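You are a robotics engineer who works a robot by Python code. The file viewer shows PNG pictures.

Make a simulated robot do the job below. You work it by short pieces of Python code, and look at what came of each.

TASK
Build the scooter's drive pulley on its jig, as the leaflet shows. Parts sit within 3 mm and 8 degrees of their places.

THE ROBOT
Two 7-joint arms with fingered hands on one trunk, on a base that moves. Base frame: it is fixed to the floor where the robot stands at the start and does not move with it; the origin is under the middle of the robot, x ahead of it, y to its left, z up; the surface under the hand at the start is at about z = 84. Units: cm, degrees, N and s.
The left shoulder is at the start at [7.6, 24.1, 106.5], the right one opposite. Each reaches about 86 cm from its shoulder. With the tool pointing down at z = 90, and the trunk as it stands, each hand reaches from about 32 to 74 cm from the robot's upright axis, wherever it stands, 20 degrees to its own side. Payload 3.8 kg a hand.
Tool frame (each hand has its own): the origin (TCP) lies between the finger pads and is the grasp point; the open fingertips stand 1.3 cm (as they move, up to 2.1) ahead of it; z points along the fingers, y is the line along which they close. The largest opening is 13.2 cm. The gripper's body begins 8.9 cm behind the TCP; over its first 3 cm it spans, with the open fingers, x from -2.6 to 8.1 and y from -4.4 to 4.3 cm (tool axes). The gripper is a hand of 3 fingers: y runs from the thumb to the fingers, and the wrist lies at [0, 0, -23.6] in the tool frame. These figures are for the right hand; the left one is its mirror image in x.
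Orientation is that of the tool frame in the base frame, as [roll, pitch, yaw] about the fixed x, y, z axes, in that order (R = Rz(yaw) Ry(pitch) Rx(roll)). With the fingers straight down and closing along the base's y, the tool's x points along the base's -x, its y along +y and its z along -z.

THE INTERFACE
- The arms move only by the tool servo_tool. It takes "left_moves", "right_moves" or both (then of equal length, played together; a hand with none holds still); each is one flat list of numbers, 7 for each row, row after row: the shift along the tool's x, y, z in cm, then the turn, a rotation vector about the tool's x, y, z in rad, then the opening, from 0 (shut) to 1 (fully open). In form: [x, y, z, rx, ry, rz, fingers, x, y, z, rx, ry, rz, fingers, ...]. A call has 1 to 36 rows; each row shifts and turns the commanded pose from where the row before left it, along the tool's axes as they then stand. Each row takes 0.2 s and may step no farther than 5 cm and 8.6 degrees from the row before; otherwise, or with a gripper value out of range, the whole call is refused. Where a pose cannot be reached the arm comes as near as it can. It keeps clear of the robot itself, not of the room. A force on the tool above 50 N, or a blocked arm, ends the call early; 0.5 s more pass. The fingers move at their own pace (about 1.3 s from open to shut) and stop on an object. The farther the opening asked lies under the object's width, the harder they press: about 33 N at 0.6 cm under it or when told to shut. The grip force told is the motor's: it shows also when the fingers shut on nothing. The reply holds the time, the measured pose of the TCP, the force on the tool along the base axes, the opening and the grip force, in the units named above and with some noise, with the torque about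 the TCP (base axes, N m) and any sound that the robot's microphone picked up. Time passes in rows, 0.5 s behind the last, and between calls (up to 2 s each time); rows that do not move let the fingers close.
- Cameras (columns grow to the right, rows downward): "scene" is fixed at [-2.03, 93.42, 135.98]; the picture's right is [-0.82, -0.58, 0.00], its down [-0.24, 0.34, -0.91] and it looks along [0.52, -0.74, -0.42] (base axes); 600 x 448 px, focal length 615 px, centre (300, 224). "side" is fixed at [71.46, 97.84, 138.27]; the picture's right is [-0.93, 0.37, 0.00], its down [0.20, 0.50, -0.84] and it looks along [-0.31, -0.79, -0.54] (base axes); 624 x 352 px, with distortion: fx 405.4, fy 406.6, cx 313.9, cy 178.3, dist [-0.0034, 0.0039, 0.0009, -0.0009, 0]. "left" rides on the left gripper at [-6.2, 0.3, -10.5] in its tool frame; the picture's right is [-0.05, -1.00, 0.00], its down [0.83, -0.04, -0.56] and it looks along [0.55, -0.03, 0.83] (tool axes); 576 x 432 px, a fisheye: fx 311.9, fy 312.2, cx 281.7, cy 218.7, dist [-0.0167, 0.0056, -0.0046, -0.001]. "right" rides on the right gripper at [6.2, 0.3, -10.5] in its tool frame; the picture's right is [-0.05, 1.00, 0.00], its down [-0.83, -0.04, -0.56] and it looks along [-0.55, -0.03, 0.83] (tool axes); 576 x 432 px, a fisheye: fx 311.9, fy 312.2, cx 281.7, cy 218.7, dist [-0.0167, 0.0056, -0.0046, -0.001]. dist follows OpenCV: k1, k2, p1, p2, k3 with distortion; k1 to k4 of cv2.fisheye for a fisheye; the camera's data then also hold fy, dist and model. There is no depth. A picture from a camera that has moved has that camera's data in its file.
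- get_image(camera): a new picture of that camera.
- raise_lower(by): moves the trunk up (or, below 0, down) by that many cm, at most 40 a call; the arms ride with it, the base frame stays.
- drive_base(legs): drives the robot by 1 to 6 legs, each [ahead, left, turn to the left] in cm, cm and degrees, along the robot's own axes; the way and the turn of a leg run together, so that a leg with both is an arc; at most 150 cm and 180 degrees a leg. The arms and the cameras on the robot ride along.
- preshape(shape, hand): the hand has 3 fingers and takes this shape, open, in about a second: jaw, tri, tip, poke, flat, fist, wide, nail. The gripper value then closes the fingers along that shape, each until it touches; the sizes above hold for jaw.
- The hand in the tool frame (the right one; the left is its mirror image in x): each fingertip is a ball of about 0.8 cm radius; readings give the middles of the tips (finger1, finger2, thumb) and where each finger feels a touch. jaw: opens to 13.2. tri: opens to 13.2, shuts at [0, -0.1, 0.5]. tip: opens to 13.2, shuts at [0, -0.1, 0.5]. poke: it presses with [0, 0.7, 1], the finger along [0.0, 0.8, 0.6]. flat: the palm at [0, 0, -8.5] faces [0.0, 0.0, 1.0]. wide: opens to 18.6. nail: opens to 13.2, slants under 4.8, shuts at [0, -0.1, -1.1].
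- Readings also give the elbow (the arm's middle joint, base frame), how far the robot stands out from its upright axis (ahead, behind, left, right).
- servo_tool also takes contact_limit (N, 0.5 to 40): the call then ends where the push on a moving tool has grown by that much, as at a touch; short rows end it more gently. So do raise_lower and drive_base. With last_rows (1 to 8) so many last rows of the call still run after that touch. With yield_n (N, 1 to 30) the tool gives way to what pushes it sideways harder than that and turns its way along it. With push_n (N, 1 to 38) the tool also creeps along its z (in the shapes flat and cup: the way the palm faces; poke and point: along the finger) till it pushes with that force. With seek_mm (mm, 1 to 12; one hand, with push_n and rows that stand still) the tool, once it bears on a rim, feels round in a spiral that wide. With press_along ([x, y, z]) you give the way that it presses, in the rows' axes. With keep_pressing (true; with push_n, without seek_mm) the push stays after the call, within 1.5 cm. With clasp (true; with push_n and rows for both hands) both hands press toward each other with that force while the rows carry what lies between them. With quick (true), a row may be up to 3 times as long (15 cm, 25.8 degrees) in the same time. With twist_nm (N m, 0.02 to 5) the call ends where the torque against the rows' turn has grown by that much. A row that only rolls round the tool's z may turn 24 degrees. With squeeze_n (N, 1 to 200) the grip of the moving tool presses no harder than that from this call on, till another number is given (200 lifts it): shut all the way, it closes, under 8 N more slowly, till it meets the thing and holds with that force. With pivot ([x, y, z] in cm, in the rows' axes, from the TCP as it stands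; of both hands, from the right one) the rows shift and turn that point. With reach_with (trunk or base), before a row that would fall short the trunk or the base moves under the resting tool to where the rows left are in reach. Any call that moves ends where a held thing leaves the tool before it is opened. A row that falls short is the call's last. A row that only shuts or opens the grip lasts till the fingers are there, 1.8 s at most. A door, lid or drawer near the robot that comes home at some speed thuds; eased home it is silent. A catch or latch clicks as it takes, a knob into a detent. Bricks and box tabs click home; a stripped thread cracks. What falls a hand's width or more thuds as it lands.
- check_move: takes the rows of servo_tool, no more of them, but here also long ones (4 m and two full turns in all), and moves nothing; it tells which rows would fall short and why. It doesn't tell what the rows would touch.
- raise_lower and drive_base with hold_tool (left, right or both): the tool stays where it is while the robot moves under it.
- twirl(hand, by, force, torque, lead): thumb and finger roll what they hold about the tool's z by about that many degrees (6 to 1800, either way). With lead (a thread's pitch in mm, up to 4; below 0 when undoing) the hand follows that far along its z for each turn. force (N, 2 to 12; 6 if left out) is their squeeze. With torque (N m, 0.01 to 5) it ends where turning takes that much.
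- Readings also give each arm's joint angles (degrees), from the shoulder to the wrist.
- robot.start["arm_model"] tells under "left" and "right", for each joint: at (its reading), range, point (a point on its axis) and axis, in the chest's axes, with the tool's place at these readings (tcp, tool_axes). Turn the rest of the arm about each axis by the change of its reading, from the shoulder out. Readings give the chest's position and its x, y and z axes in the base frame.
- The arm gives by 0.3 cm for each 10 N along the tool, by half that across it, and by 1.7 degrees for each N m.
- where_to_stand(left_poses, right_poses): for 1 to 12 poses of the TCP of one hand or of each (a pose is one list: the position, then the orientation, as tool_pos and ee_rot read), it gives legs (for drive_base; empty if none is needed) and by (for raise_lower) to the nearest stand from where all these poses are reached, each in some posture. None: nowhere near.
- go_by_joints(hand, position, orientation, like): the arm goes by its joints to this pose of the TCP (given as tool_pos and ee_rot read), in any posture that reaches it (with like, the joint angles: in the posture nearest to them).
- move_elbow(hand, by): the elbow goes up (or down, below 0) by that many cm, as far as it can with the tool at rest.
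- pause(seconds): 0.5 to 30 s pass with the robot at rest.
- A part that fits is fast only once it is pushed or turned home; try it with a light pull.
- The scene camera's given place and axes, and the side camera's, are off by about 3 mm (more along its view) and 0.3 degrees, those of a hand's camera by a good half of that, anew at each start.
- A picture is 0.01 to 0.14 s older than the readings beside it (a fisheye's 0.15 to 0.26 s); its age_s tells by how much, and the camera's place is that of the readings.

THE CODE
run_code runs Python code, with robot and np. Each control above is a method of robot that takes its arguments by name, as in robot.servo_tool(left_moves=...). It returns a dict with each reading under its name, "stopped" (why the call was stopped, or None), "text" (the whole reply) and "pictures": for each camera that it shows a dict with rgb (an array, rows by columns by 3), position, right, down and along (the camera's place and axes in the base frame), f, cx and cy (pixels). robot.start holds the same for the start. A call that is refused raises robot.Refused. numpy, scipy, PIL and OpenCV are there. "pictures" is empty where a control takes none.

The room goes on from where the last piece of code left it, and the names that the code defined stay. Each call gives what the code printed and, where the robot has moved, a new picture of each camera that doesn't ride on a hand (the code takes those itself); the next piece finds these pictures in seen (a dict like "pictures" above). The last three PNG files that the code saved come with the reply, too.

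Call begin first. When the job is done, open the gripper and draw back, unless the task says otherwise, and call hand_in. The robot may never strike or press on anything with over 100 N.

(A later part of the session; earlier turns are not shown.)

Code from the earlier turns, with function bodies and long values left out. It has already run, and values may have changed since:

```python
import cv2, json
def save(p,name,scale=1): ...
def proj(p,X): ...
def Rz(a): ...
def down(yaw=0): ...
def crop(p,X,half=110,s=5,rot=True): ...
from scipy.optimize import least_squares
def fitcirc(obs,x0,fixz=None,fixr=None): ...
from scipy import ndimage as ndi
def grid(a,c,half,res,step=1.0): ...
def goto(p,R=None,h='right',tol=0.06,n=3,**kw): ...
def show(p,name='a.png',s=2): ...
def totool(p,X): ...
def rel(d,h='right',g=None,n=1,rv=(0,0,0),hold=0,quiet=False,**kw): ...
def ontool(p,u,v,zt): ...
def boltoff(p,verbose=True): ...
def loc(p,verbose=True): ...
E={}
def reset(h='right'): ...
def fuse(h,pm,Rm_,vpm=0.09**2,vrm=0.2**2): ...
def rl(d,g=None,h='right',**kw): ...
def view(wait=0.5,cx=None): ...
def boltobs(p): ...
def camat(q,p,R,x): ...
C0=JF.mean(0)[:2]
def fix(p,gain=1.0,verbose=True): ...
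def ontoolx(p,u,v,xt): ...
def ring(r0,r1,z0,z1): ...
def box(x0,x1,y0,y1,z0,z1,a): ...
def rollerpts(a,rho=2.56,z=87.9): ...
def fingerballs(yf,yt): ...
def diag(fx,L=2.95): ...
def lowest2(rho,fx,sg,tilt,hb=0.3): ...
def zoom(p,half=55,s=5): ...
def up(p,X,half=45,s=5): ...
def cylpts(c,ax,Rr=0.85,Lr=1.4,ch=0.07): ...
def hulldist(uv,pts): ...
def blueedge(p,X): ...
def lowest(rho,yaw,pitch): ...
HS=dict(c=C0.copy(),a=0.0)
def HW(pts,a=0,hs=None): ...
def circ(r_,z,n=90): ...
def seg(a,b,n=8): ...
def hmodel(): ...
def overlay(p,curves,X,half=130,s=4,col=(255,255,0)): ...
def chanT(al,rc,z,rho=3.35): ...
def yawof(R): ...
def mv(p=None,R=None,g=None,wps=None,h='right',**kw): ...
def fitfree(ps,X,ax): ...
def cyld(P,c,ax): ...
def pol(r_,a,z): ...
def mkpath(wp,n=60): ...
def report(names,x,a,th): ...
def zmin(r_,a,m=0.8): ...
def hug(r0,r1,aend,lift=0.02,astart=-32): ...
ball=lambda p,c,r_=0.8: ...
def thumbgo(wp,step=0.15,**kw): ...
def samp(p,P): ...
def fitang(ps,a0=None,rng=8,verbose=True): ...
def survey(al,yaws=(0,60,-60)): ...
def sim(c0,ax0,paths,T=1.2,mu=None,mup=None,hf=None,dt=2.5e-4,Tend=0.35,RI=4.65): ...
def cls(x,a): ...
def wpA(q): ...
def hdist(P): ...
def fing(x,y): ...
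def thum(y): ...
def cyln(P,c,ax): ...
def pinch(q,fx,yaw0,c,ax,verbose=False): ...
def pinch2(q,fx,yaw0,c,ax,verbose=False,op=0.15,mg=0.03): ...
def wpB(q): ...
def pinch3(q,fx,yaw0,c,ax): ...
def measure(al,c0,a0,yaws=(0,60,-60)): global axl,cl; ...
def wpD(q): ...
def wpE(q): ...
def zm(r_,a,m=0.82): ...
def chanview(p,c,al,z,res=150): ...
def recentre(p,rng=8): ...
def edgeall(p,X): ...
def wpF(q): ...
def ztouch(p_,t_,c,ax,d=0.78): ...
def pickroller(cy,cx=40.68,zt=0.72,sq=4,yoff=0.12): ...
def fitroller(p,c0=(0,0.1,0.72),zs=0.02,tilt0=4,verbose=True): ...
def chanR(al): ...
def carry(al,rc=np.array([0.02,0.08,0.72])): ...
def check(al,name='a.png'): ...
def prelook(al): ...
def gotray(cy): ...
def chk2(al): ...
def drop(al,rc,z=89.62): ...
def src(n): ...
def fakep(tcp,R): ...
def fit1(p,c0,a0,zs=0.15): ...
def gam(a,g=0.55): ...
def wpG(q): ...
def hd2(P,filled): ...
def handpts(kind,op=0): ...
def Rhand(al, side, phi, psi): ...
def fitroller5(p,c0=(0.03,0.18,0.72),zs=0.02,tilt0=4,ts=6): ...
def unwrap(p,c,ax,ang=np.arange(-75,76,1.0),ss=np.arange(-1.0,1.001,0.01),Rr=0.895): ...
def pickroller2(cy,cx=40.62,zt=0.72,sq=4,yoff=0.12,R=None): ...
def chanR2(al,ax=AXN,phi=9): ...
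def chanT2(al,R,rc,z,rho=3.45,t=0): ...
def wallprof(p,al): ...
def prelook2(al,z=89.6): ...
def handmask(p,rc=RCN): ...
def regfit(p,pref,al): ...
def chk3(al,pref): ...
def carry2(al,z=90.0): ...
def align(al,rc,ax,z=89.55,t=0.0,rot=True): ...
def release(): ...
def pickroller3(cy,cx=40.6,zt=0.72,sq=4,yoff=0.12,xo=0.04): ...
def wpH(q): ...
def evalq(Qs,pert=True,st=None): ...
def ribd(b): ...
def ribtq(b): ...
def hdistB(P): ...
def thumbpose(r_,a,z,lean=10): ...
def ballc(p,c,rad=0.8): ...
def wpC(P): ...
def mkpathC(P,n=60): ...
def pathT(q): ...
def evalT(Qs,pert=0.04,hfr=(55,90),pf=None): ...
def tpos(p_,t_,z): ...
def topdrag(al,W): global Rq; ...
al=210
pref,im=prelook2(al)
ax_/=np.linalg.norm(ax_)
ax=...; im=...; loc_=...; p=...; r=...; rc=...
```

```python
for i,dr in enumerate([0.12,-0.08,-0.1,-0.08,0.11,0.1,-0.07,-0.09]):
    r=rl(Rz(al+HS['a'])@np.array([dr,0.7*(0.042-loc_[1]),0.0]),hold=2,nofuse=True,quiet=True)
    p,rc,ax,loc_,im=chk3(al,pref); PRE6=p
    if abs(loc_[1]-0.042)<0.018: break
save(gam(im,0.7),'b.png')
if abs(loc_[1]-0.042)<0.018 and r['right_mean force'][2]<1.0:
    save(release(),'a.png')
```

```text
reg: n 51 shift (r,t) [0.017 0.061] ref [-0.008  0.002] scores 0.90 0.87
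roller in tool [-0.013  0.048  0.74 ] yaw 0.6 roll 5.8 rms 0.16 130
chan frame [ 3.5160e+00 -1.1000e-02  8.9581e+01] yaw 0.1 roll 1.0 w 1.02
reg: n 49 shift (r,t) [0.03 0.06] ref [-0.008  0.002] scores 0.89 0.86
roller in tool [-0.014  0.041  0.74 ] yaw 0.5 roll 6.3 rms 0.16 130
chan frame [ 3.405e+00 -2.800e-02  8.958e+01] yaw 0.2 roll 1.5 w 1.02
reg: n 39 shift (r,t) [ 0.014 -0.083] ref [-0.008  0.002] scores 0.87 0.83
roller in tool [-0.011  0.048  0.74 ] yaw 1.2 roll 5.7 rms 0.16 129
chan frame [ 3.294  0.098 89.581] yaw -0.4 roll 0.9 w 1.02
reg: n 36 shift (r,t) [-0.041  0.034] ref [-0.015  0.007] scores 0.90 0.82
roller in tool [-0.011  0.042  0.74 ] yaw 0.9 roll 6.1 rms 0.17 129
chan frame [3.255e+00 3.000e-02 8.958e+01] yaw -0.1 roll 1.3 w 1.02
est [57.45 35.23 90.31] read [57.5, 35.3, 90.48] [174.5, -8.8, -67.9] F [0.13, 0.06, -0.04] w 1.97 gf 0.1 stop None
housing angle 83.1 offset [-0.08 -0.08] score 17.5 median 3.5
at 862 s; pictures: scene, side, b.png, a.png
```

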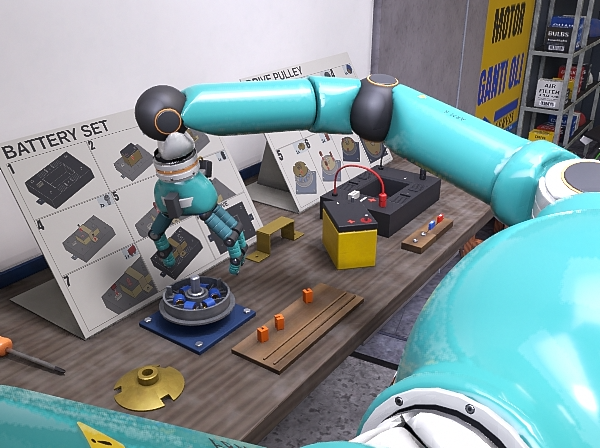

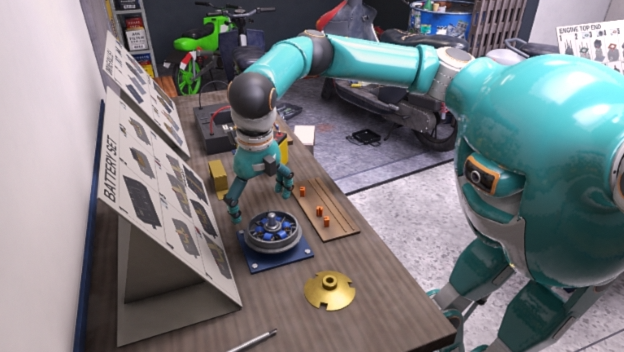

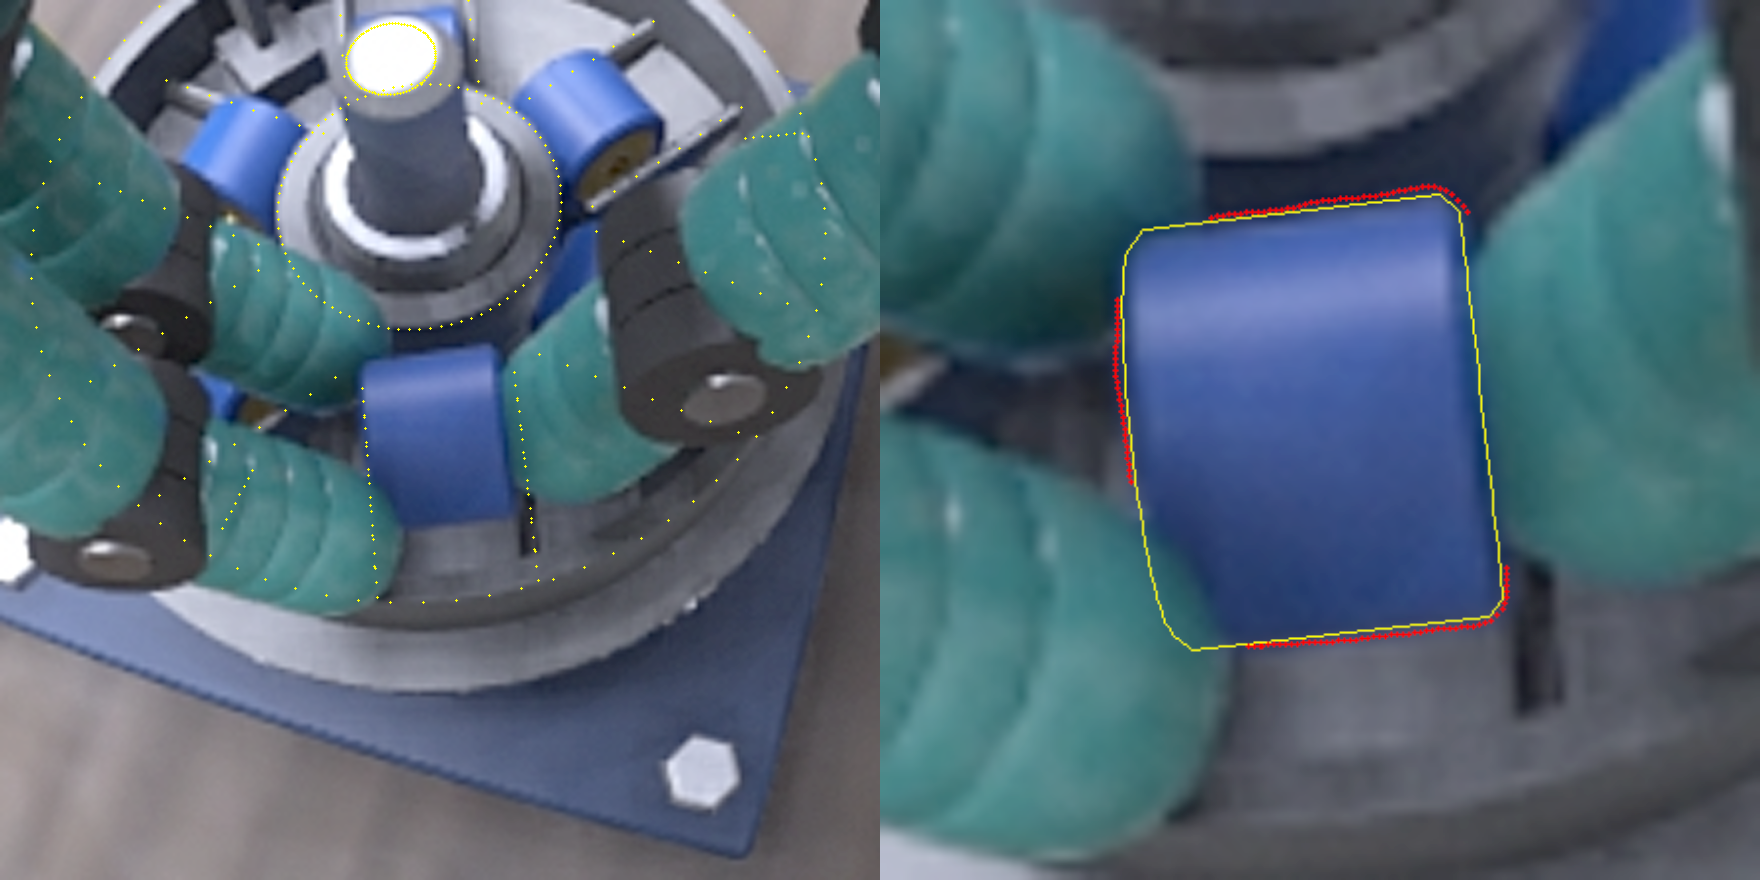

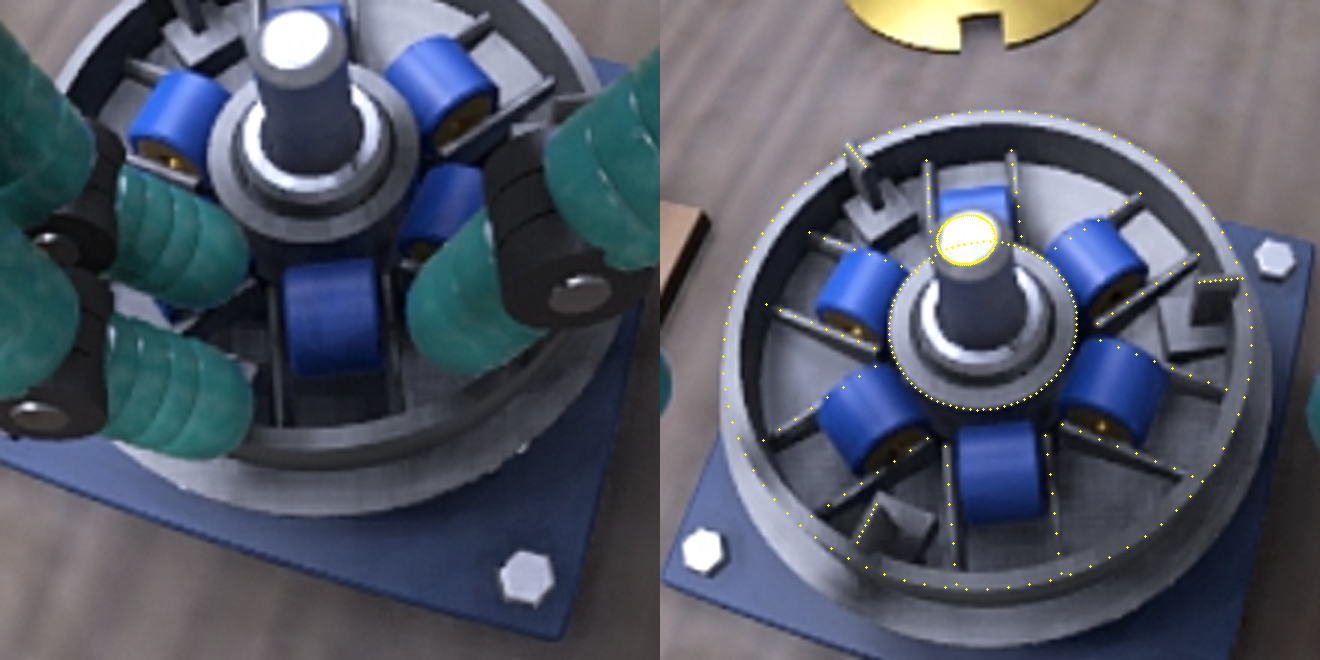

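```python
mv(np.r_[E['right']['p'][:2],95.5],g=0.95,quiet=True)
r=mv(np.r_[C0,94.5],down(-18),g=0.95,quiet=True); p=fix(view()); recentre(p)
R0=down(-18); yo=np.array([0,0.05,0])
r=mv(np.r_[HS['c'],89.25]-R0@yo,step=0.7,contact_limit=4)
p=view(); recentre(p); print(r['right_fingertips'])
save(overlay(p,hmodel(),np.r_[C0,88.5],180,2),'a.png')
```

```text
bolts seen off by [[0.01, 0.02], [0.0, 0.02], [-0.01, -0.0]]
housing angle 83.0 offset [-0.09 -0.04] score 20.6 median 1.6
est [56.02 38.13 89.24] read [56.02, 38.0, 89.17] [-179.8, -0.1, 161.9] F [-0.6, -0.4, -0.6] w 12.38 gf 0.0 stop None
housing angle 83.1 offset [-0.13  0.03] score 20.4 median 2.2
[[1.31, 7.13, 0.52], [-1.24, 7.06, 0.44], [-0.02, -7.22, 0.48]]
at 870 s; pictures: scene, side, a.png
```

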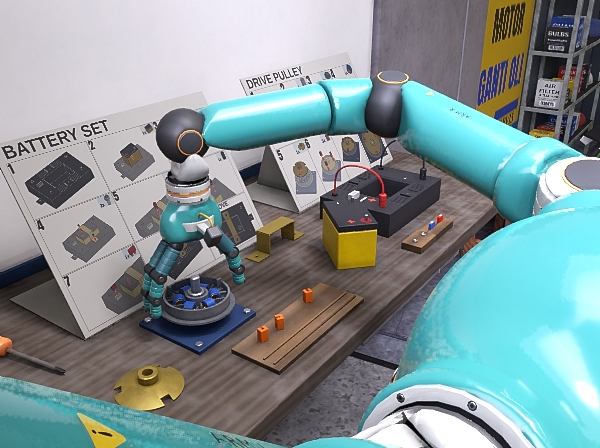

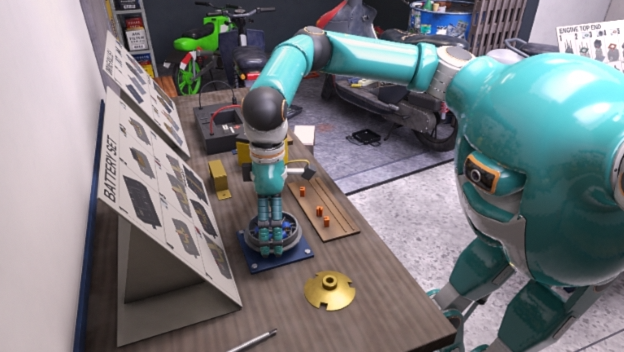

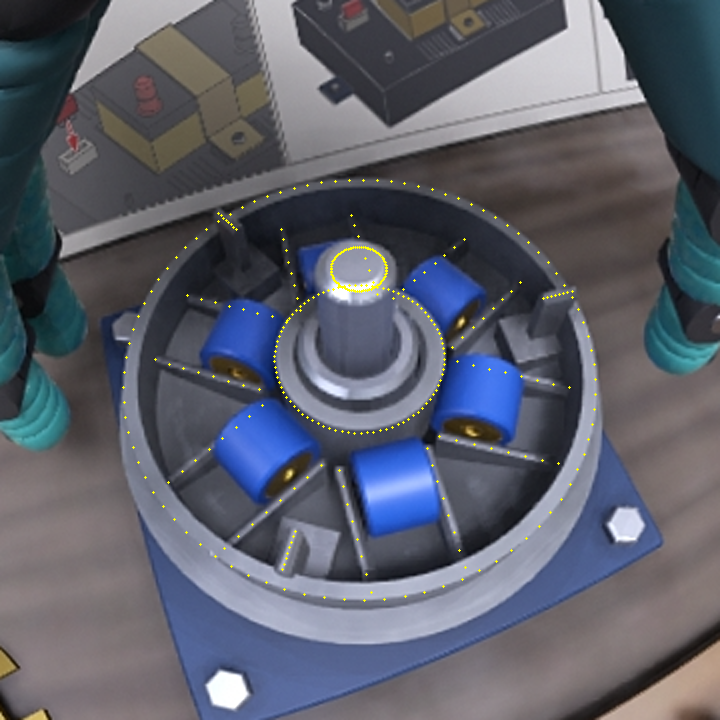

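```python
r=mv(np.r_[HS['c'],89.25]-R0@yo,g=0.76,hold=1)
r=rl([0,0,0],g=0.6,hold=2,squeeze_n=4); print(r['right_touch'])
da=120.2-HS['a']
wps=[(np.r_[HS['c'],89.25]-down(-18+d)@yo,down(-18+d),None) for d in np.linspace(0,da,13)[1:]]
r=mv(wps=wps,rstep=3.5,hold=2,contact_limit=12); print(r['right_touch'],r['right_moment'])
r=rl([0,0,0],g=0.9,hold=1)
r=rl([0,0,5],step=1.5)
p=fix(view()); HS['a']=0.2; recentre(p,10)
save(overlay(p,hmodel(),np.r_[C0,88.5],130,3),'a.png')
```

```text
est [55.98 38.22 89.25] read [55.96, 38.25, 89.25] [-179.8, -0.1, 161.9] F [-0.1, -0.7, -0.5] w 10.05 gf 0.1 stop None
est [55.98 38.22 89.25] read [55.97, 38.28, 89.23] [-179.8, -0.1, 161.9] F [0.08, 0.14, -0.25] w 9.32 gf 4.4 stop None
[[0.92, 4.83, 0.42], [-0.91, 4.78, 0.49], [-0.04, -4.97, 0.35]]
est [56.01 38.22 89.24] read [55.98, 38.26, 89.21] [180.0, 0.3, -160.7] F [-0.26, 0.11, -0.13] w 9.17 gf 4.1 stop None
[[0.96, 4.78, 0.54], [-0.89, 4.78, 0.54], [0.0, -4.84, 0.42]] [-0.03, -0.04, 0.02]
est [56.01 38.22 89.24] read [55.99, 38.26, 89.22] [-180.0, 0.3, -160.8] F [-0.21, -0.02, -0.08] w 11.72 gf 0.0 stop None
est [56.   38.24 94.26] read [55.98, 38.32, 94.35] [-180.0, 0.2, -160.7] F [-0.3, -0.5, -0.6] w 11.72 gf 0.1 stop None
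bolts seen off by [[-0.09, 0.02], [-0.04, 0.03], [-0.06, 0.07]]
housing angle 0.1 offset [-0.06 -0.06] score 18.5 median 1.3
at 880 s; pictures: scene, side, a.png
```

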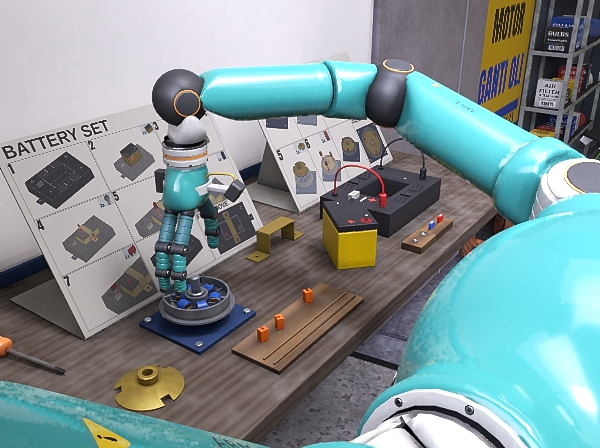

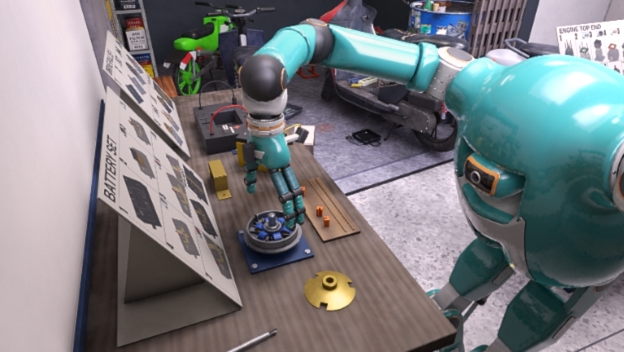

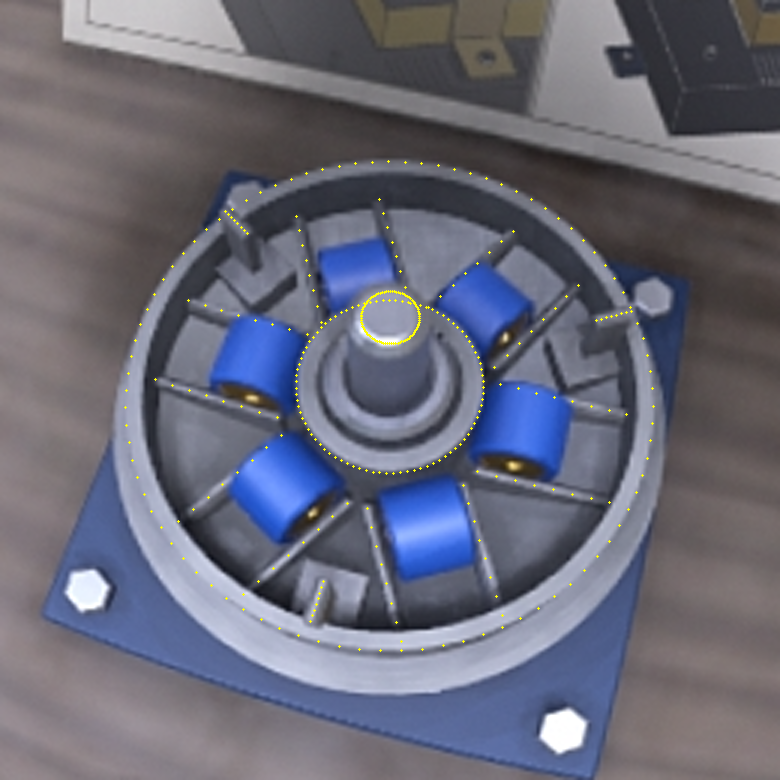

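```python
PZ=[]
mv(np.r_[C0,96],quiet=True)
for yw,z in ((0,94),(-60,92),(-120,92),(60,92)):
    r=mv(np.array([50.5,53.3,z]),down(yw),g=0.95,quiet=True); PZ.append(view())
save(np.vstack([np.hstack([crop(q,np.array([50.5,53.3,85]),110,4) for q in PZ[:2]]),np.hstack([crop(q,np.array([50.5,53.3,85]),110,4) for q in PZ[2:]])]),'a.png',0.9)
```

```text
at 893 s; pictures: scene, side, a.png
```

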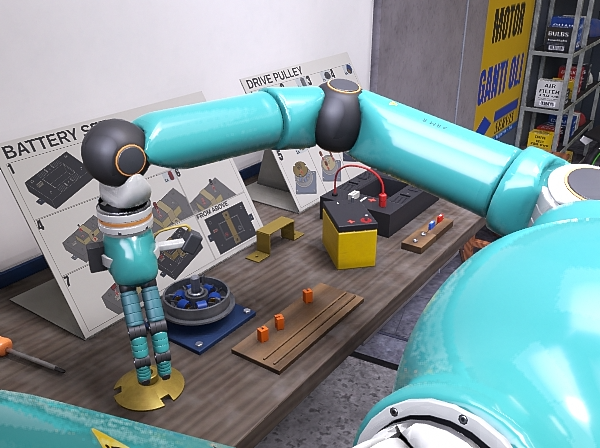

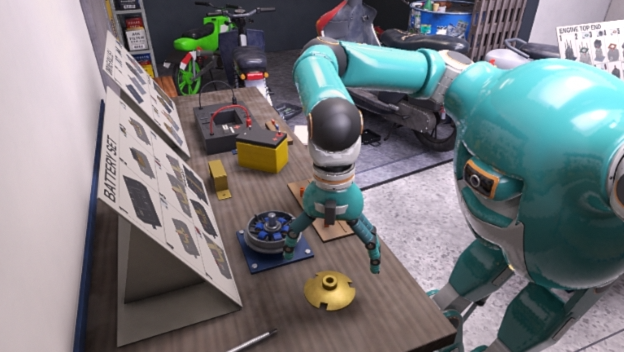

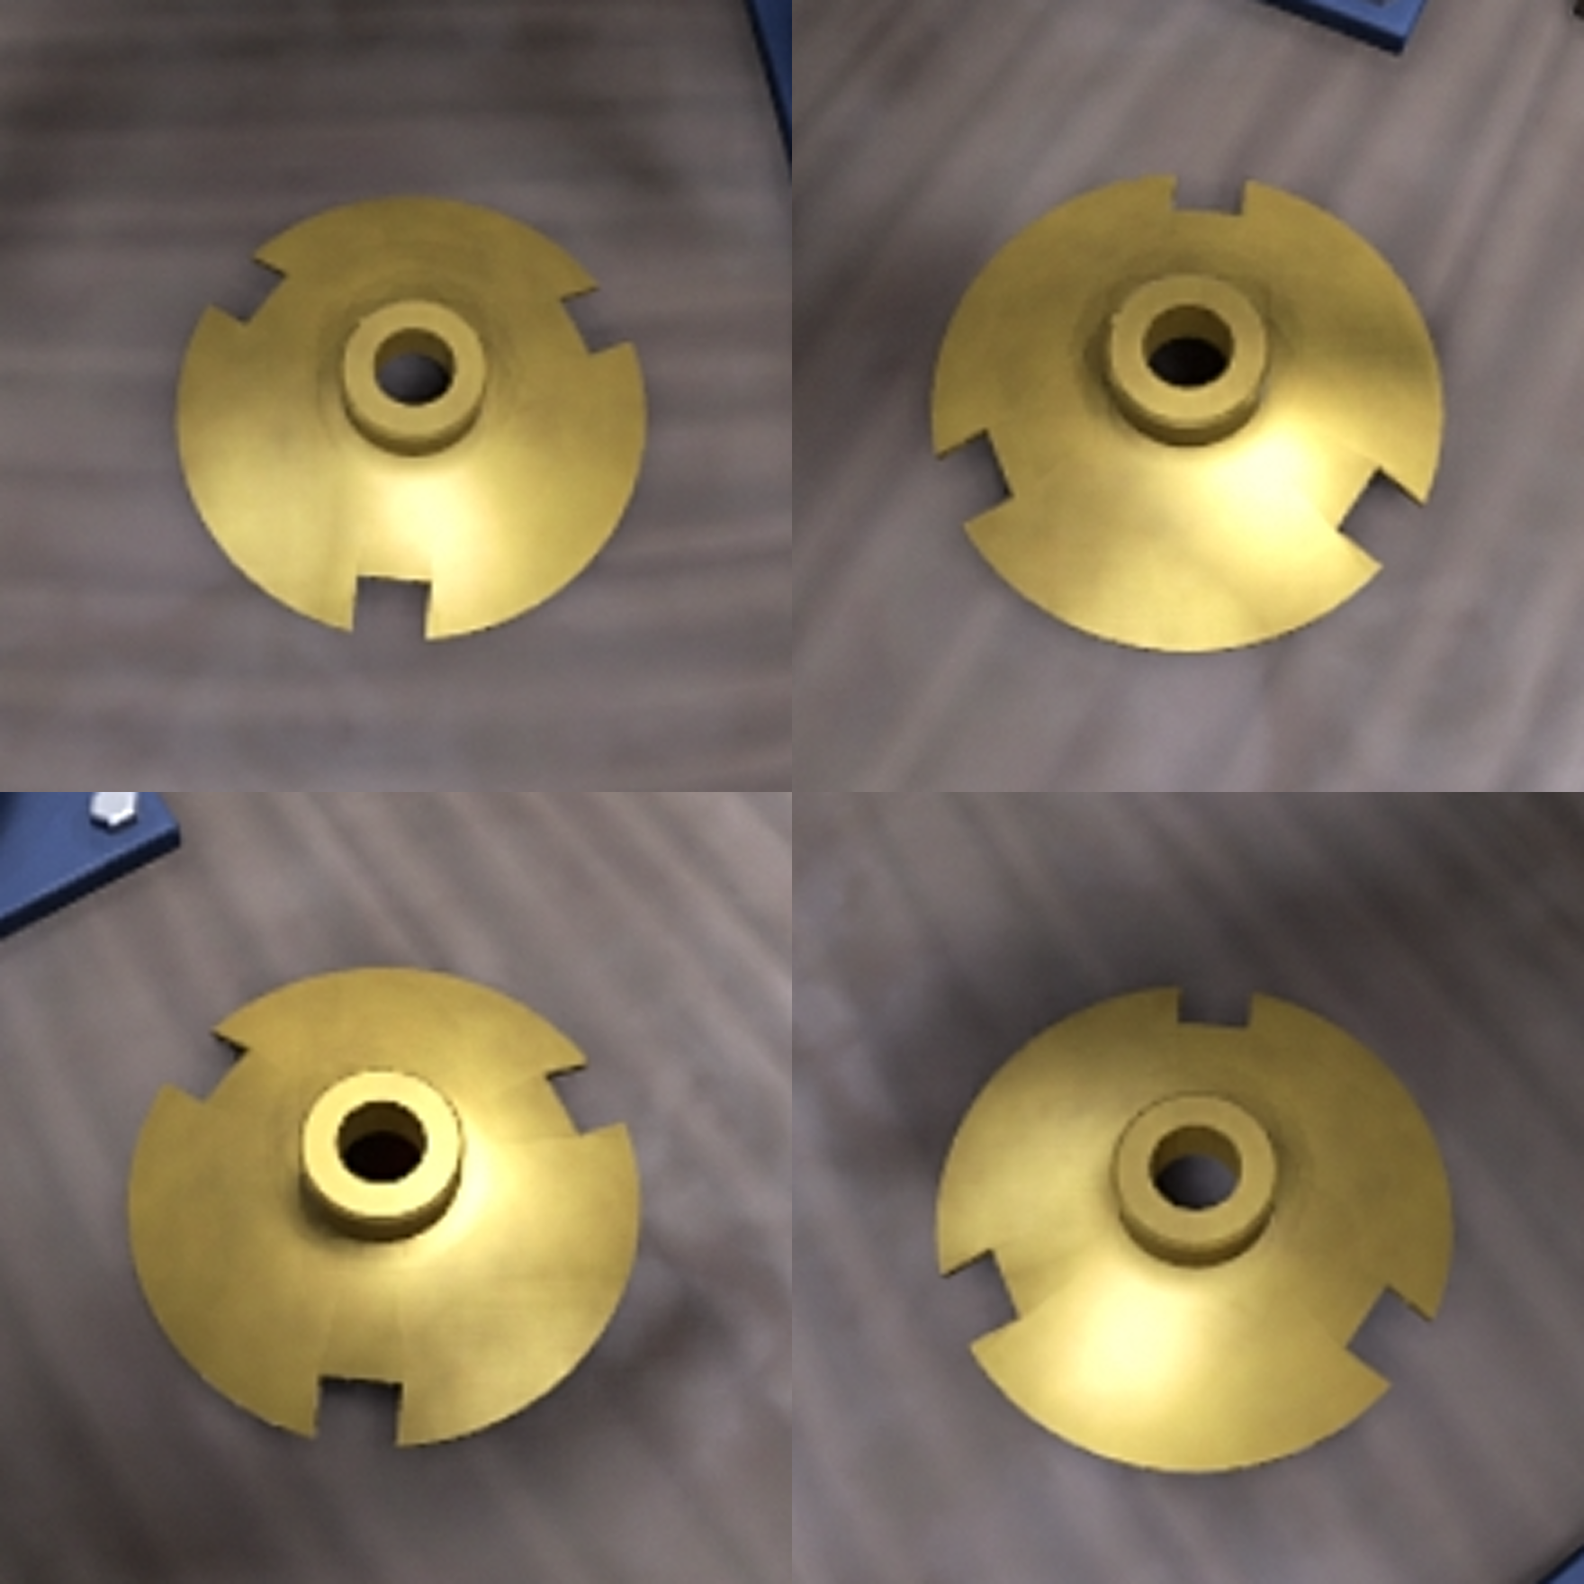

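```python
def cp(q,X,x,y,half=110,s=4,sc=0.9):
    u,v=proj(q,X)[0]; n=2*half*s
    return (q,int(round(u))-half+(n-((x+0.5)/sc))/s-0.5,int(round(v))-half+(n-((y+0.5)/sc))/s-0.5)
Xp=np.array([50.5,53.3,85]); OFFS=[(0,0),(792,0),(0,792),(792,792)]
P_=lambda i,x,y: cp(PZ[i],Xp,x-OFFS[i][0],y-OFFS[i][1])
bore=[P_(0,373,367),P_(0,454,367),P_(0,414,328),P_(0,414,405),P_(1,1143,346),P_(1,1233,346),P_(1,1188,304),P_(1,1188,386),P_(2,336,1141),P_(2,427,1141),P_(2,382,1100),P_(2,382,1182),P_(3,1149,1166),P_(3,1242,1166),P_(3,1196,1125),P_(3,1196,1208)]
top=[P_(0,344,367),P_(0,486,367),P_(0,414,299),P_(0,414,435),P_(1,1110,346),P_(1,1267,346),P_(1,1188,274),P_(1,1188,419),P_(2,302,1142),P_(2,462,1142),P_(2,382,1070),P_(2,382,1217),P_(3,1116,1167),P_(3,1276,1167),P_(3,1196,1094),P_(3,1196,1243)]
print('bore',fitcirc(bore,[50.5,53.3,86.6,0.65])); print('top',fitcirc(top,[50.5,53.3,86.6,1.2]))
print('foot',fitcirc([P_(0,414,456),P_(1,1188,445),P_(2,382,1241),P_(3,1196,1267)],[50.5,53.3,85.8,1.2],fixr=1.17))
def goldmask(p,s=3):
    a=cv2.GaussianBlur(cv2.resize(p['rgb'],None,fx=s,fy=s,interpolation=cv2.INTER_CUBIC).astype(np.float32),(0,0),1)
    return (a[...,1]-a[...,2])/(a[...,1]+20)>0.17
def goldedge(p,X,s=3):
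    m=goldmask(p,s); lab,n=ndi.label(m); u,v=(proj(p,X)[0]*s).astype(int); sub=lab[max(v-90,0):v+90,max(u-90,0):u+90].ravel(); k=np.argmax(np.bincount(sub)[1:])+1
    cs,_=cv2.findContours((lab==k).astype(np.uint8),cv2.RETR_EXTERNAL,cv2.CHAIN_APPROX_NONE); c=max(cs,key=len)[::3,0]
    return (c+0.5)/s-0.5
def plateout(Rr,w,rn,ze,zn,n=60):
    P=[]; h=np.arcsin(w/2/Rr)
    for a in (60,180,300):
        t=np.linspace(h,2*np.pi/3-h,n); arc=np.c_[Rr*np.cos(t),Rr*np.sin(t),np.full(n,ze)]
        xo=Rr*np.cos(h); nt=np.vstack([seg([xo,-w/2,ze],[rn,-w/2,zn],12),seg([rn,-w/2,zn],[rn,w/2,zn],14),seg([rn,w/2,zn],[xo,w/2,ze],12)])
        P.append(np.vstack([nt,arc])@Rz(a).T)
    return np.vstack(P)
from scipy.spatial import cKDTree
def polyd(uv,e):
    d=np.roll(uv,-1,0)-uv; L=(d**2).sum(1)+1e-9; w=e[:,None]-uv; t=((w*d).sum(2)/L).clip(0,1); v=w-t[...,None]*d; D=(v**2).sum(2); j=D.argmin(1); i=np.arange(len(e))
    return np.sqrt(D[i,j])*np.sign(d[j,0]*w[i,j,1]-d[j,1]*w[i,j,0])
ed=[goldedge(q,Xp) for q in PZ]
def pm(x): return plateout(*x[3:])@Rz(x[2]).T+[x[0],x[1],0]
s=least_squares(lambda x:np.concatenate([polyd(proj(q,pm(x)),e) for q,e in zip(PZ,ed)]),[50.5,53.3,-8,4.4,1.35,3.3,84.2,84.7],loss='soft_l1',f_scale=0.5)
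print(s.x.round(3),np.sqrt(np.mean(s.fun**2))); PL=s.x
save(np.hstack([overlay(q,[pm(PL)],Xp,90,4) for q in PZ[:2]]),'a.png')
```

```text
bore (array([50.54, 53.02, 86.46,  0.69]), array([ 0.6, -0.5,  0.9, -1. , -0.8,  0.8, -0.1,  0.2, -0.5,  0.3, -0.1,
        0.3, -0.8,  0.2, -0.2,  0.6]))
top (array([50.55, 53.01, 86.43,  1.22]), array([ 1.1, -0.6,  0.5, -0.9, -0.5,  0.8, -0.1,  0.2, -0.4, -0. , -0.1,
       -0.2, -0.4,  0.5, -0.5,  0.4]))
foot (array([50.49, 53.02, 84.99,  1.2 ]), array([-0.6,  0.5, -0.3,  0.3]))
[50.55  53.023 -8.728  4.483  1.218  3.469 84.173 84.53 ] 0.5516201868440189
at 893 s; pictures: a.png
```

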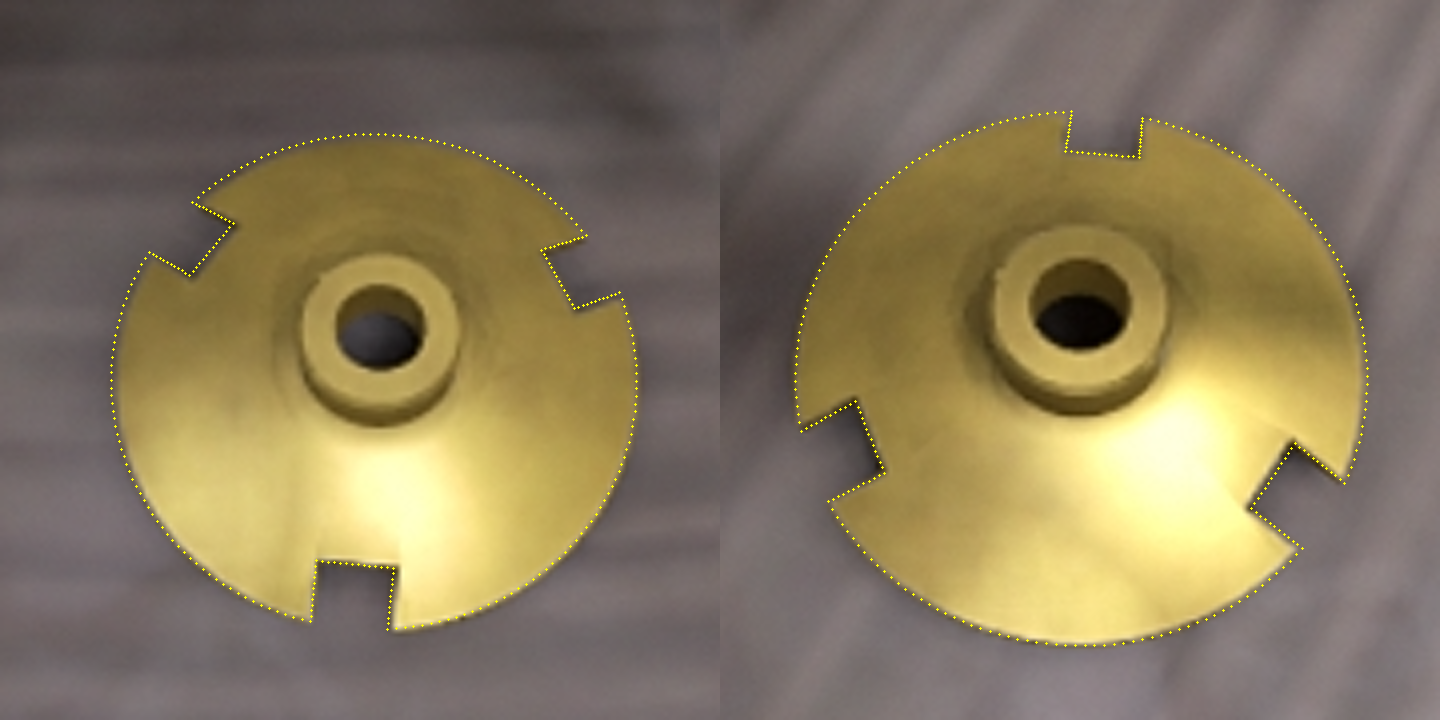

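```python
PD=PL[3:].copy()
def fitplate(q,x0,z0=0,free_z=False,Xc=None,mask=None):
    Xc=np.r_[x0[:2],85+z0] if Xc is None else Xc
    e=goldedge(q,Xc)
    if mask is not None: e=e[~mask[e[:,1].round().astype(int).clip(0,431),e[:,0].round().astype(int).clip(0,575)]]
    f=lambda x:plateout(*PD)@Rz(x[2]).T+[x[0],x[1],x[3] if free_z else z0]
    s=least_squares(lambda x:np.r_[polyd(proj(q,f(x)),e),0.01*(x[3]-z0)],np.r_[x0,z0],loss='cauchy',f_scale=0.5)
    print('plate',s.x.round(2),'inl',(np.abs(s.fun)<1).sum(),'of',len(e)); return s.x,f(s.x)
Rp=down(-8.7); yo=np.array([0,0.19,0])
r=mv(np.array([50.55,53.02,89.5])-Rp@yo,Rp,g=0.4,quiet=True)
q=view(); x,o_=fitplate(q,PL[:3]); PLx=x
r=mv(np.r_[x[:2],86.65]-Rp@yo,step=0.5,contact_limit=3.5,hold=2)
q=view(); x,o_=fitplate(q,x[:3]); print(q['R'].T@(np.r_[x[:2],86.45]-q['tcp']),r['right_fingertips'])
save(overlay(q,[o_],np.r_[x[:2],85],150,3),'a.png')
```

```text
plate [50.5  53.03 -9.16  0.  ] inl 467 of 509
est [50.46 52.81 86.69] read [50.41, 52.73, 86.78] [179.8, 0.2, 171.5] F [-0.04, 0.01, -0.3] w 5.28 gf 0.0 stop None
plate [50.48 53.   -9.25  0.  ] inl 459 of 622
[0.00165266 0.18826374 0.23598487] [[1.22, 3.42, 0.44], [-1.22, 3.38, 0.53], [0.04, -3.6, 0.36]]
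at 899 s; pictures: scene, side, a.png
```

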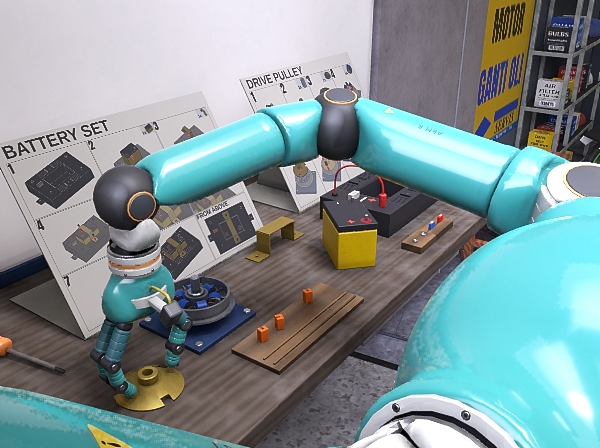

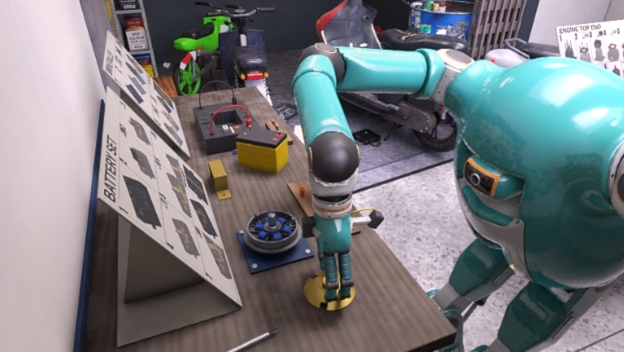

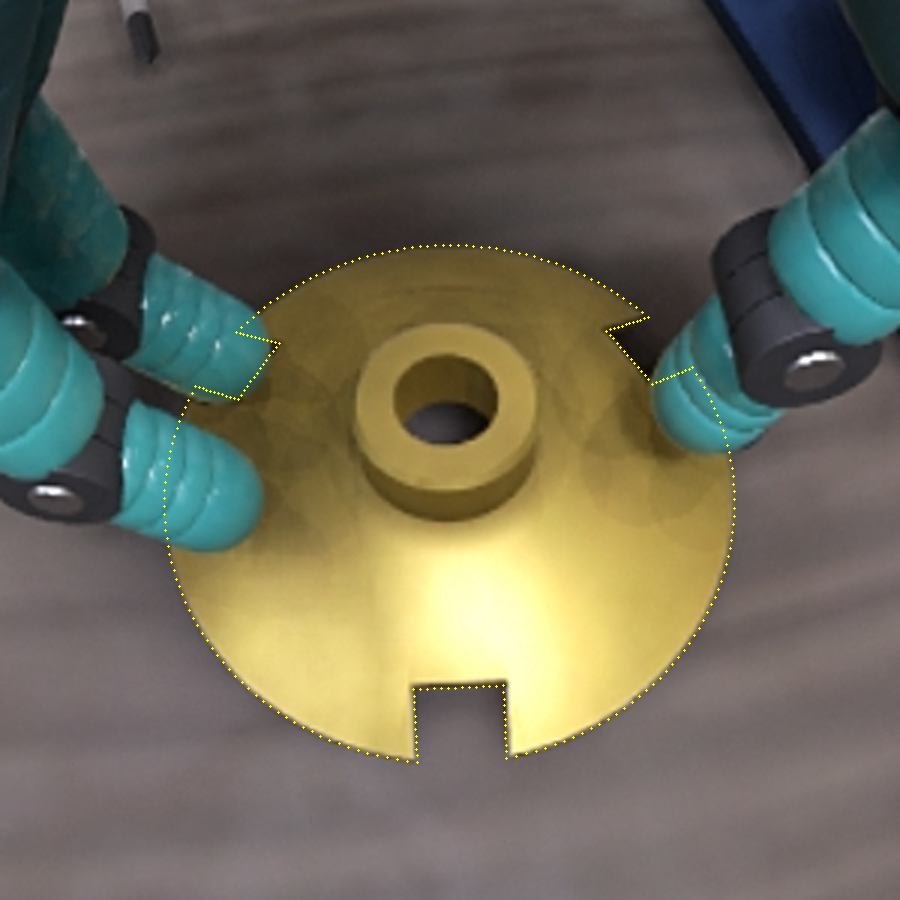

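```python
r=rl([0,0,-0.14],g=0.24,hold=2)
r=rl([0,0,0],g=0,hold=2,squeeze_n=10); print(r['right_fingertips'],r['right_touch'])
q1=view(); x1,o_=fitplate(q1,x[:3])
r=rl([0,0,1.0],step=0.3,hold=3); print(r['right_fingertips'],r['right_touch'])
q2=view(2.0); x2,o2=fitplate(q2,x[:3],1.0,True)
save(np.hstack([overlay(q1,[o_],np.r_[x[:2],85],130,3),overlay(q2,[o2],np.r_[x[:2],86],130,3)]),'a.png')
```

```text
est [50.47 52.83 86.55] read [50.51, 52.88, 86.57] [179.8, 0.2, 171.6] F [0.06, 0.3, 0.09] w 3.39 gf 3.8 stop None
est [50.47 52.83 86.55] read [50.47, 52.79, 86.75] [179.7, 0.2, 171.5] F [-0.33, -0.04, 2.16] w 2.31 gf 10.0 stop None
[[1.15, 1.62, 0.38], [-1.18, 1.67, 0.38], [0.01, -1.72, 0.34]] [[0.9, 1.33, 0.75], [-0.79, 1.25, 0.5], [0.03, -1.0, 0.22]]
plate [ 50.52  53.09 -11.6    0.  ] inl 242 of 749
est [50.48 52.82 87.53] read [50.52, 52.79, 87.43] [179.9, 0.2, 171.5] F [-0.17, 0.38, -1.63] w 2.07 gf 10.0 stop None
[[1.18, 1.66, 0.52], [-1.18, 1.67, 0.38], [0.01, -1.72, 0.34]] [[0.78, 1.2, 0.47], [-0.92, 1.19, 0.38], [-0.02, -1.03, 0.37]]
plate [50.59 53.04 -8.63  0.87] inl 377 of 746
at 905 s; pictures: scene, side, a.png
```

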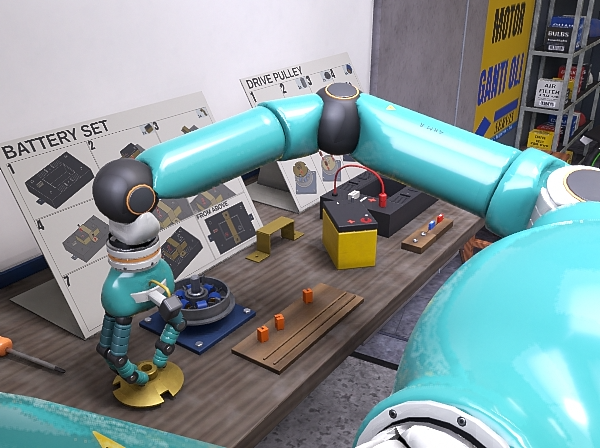

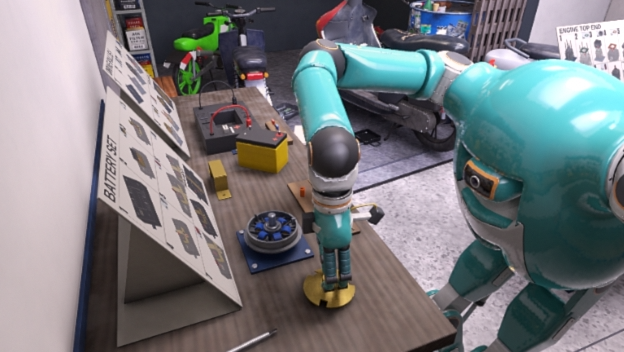

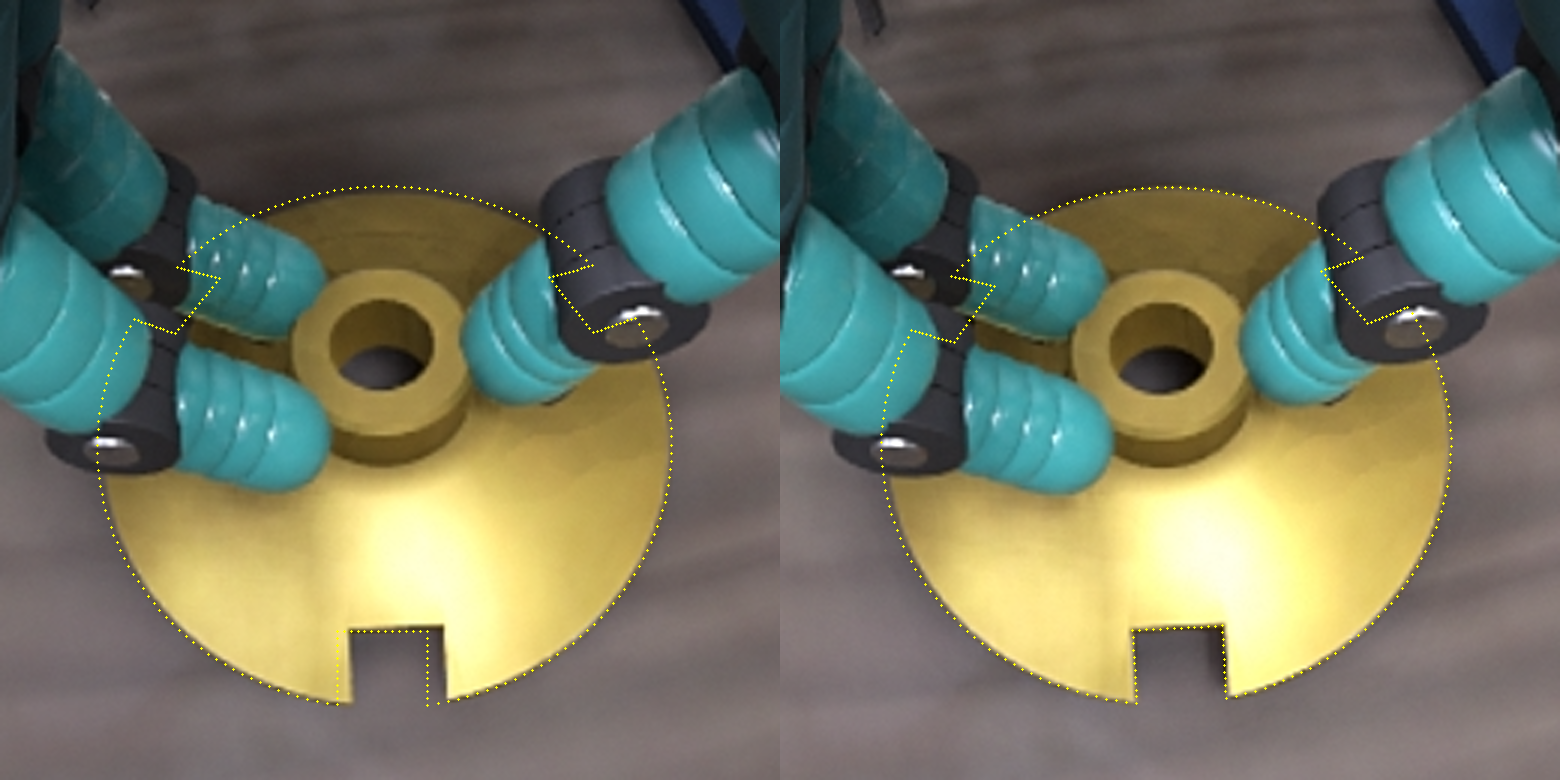

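```python
def inhand(q,x):
    c=q['R'].T@(np.r_[x[:2],85.5+x[3]]-q['tcp']); return c,x[2]-yawof(q['R'])
pc,pyaw=inhand(q2,x2); print(pc,pyaw)
Rp=down(HS['a']-pyaw)
p0=E['right']['p']
r=mv(wps=[(np.r_[p0[:2],95.6],None,None),(np.r_[C0,94.5]-Rp@pc,Rp,None)],step=2,hold=2)
q=view(1.0); d=boltoff(q,True)
W=q['tcp']+q['R']@pc
x,o_=fitplate(q,np.r_[W[:2],HS['a']],W[2]-85.5,True); print(inhand(q,x))
save(overlay(q,[o_]+hmodel(),np.r_[C0,90],170,3),'a.png')
```

```text
[-0.07113038  0.23636888  1.15894237] 0.028756597193426714
est [56.02 37.93 95.64] read [55.97, 37.81, 95.59] [179.9, 0.1, -179.7] F [-0.22, -0.23, -1.65] w 1.96 gf 9.6 stop None
bolts seen off by [[0.05, 0.03], [0.05, -0.02]]
plate [56.1  38.12  0.13  8.81] inl 344 of 834
(array([-0.07429192,  0.19053508,  1.32584562]), np.float64(-0.013397357124487336))
at 910 s; pictures: scene, side, a.png
```

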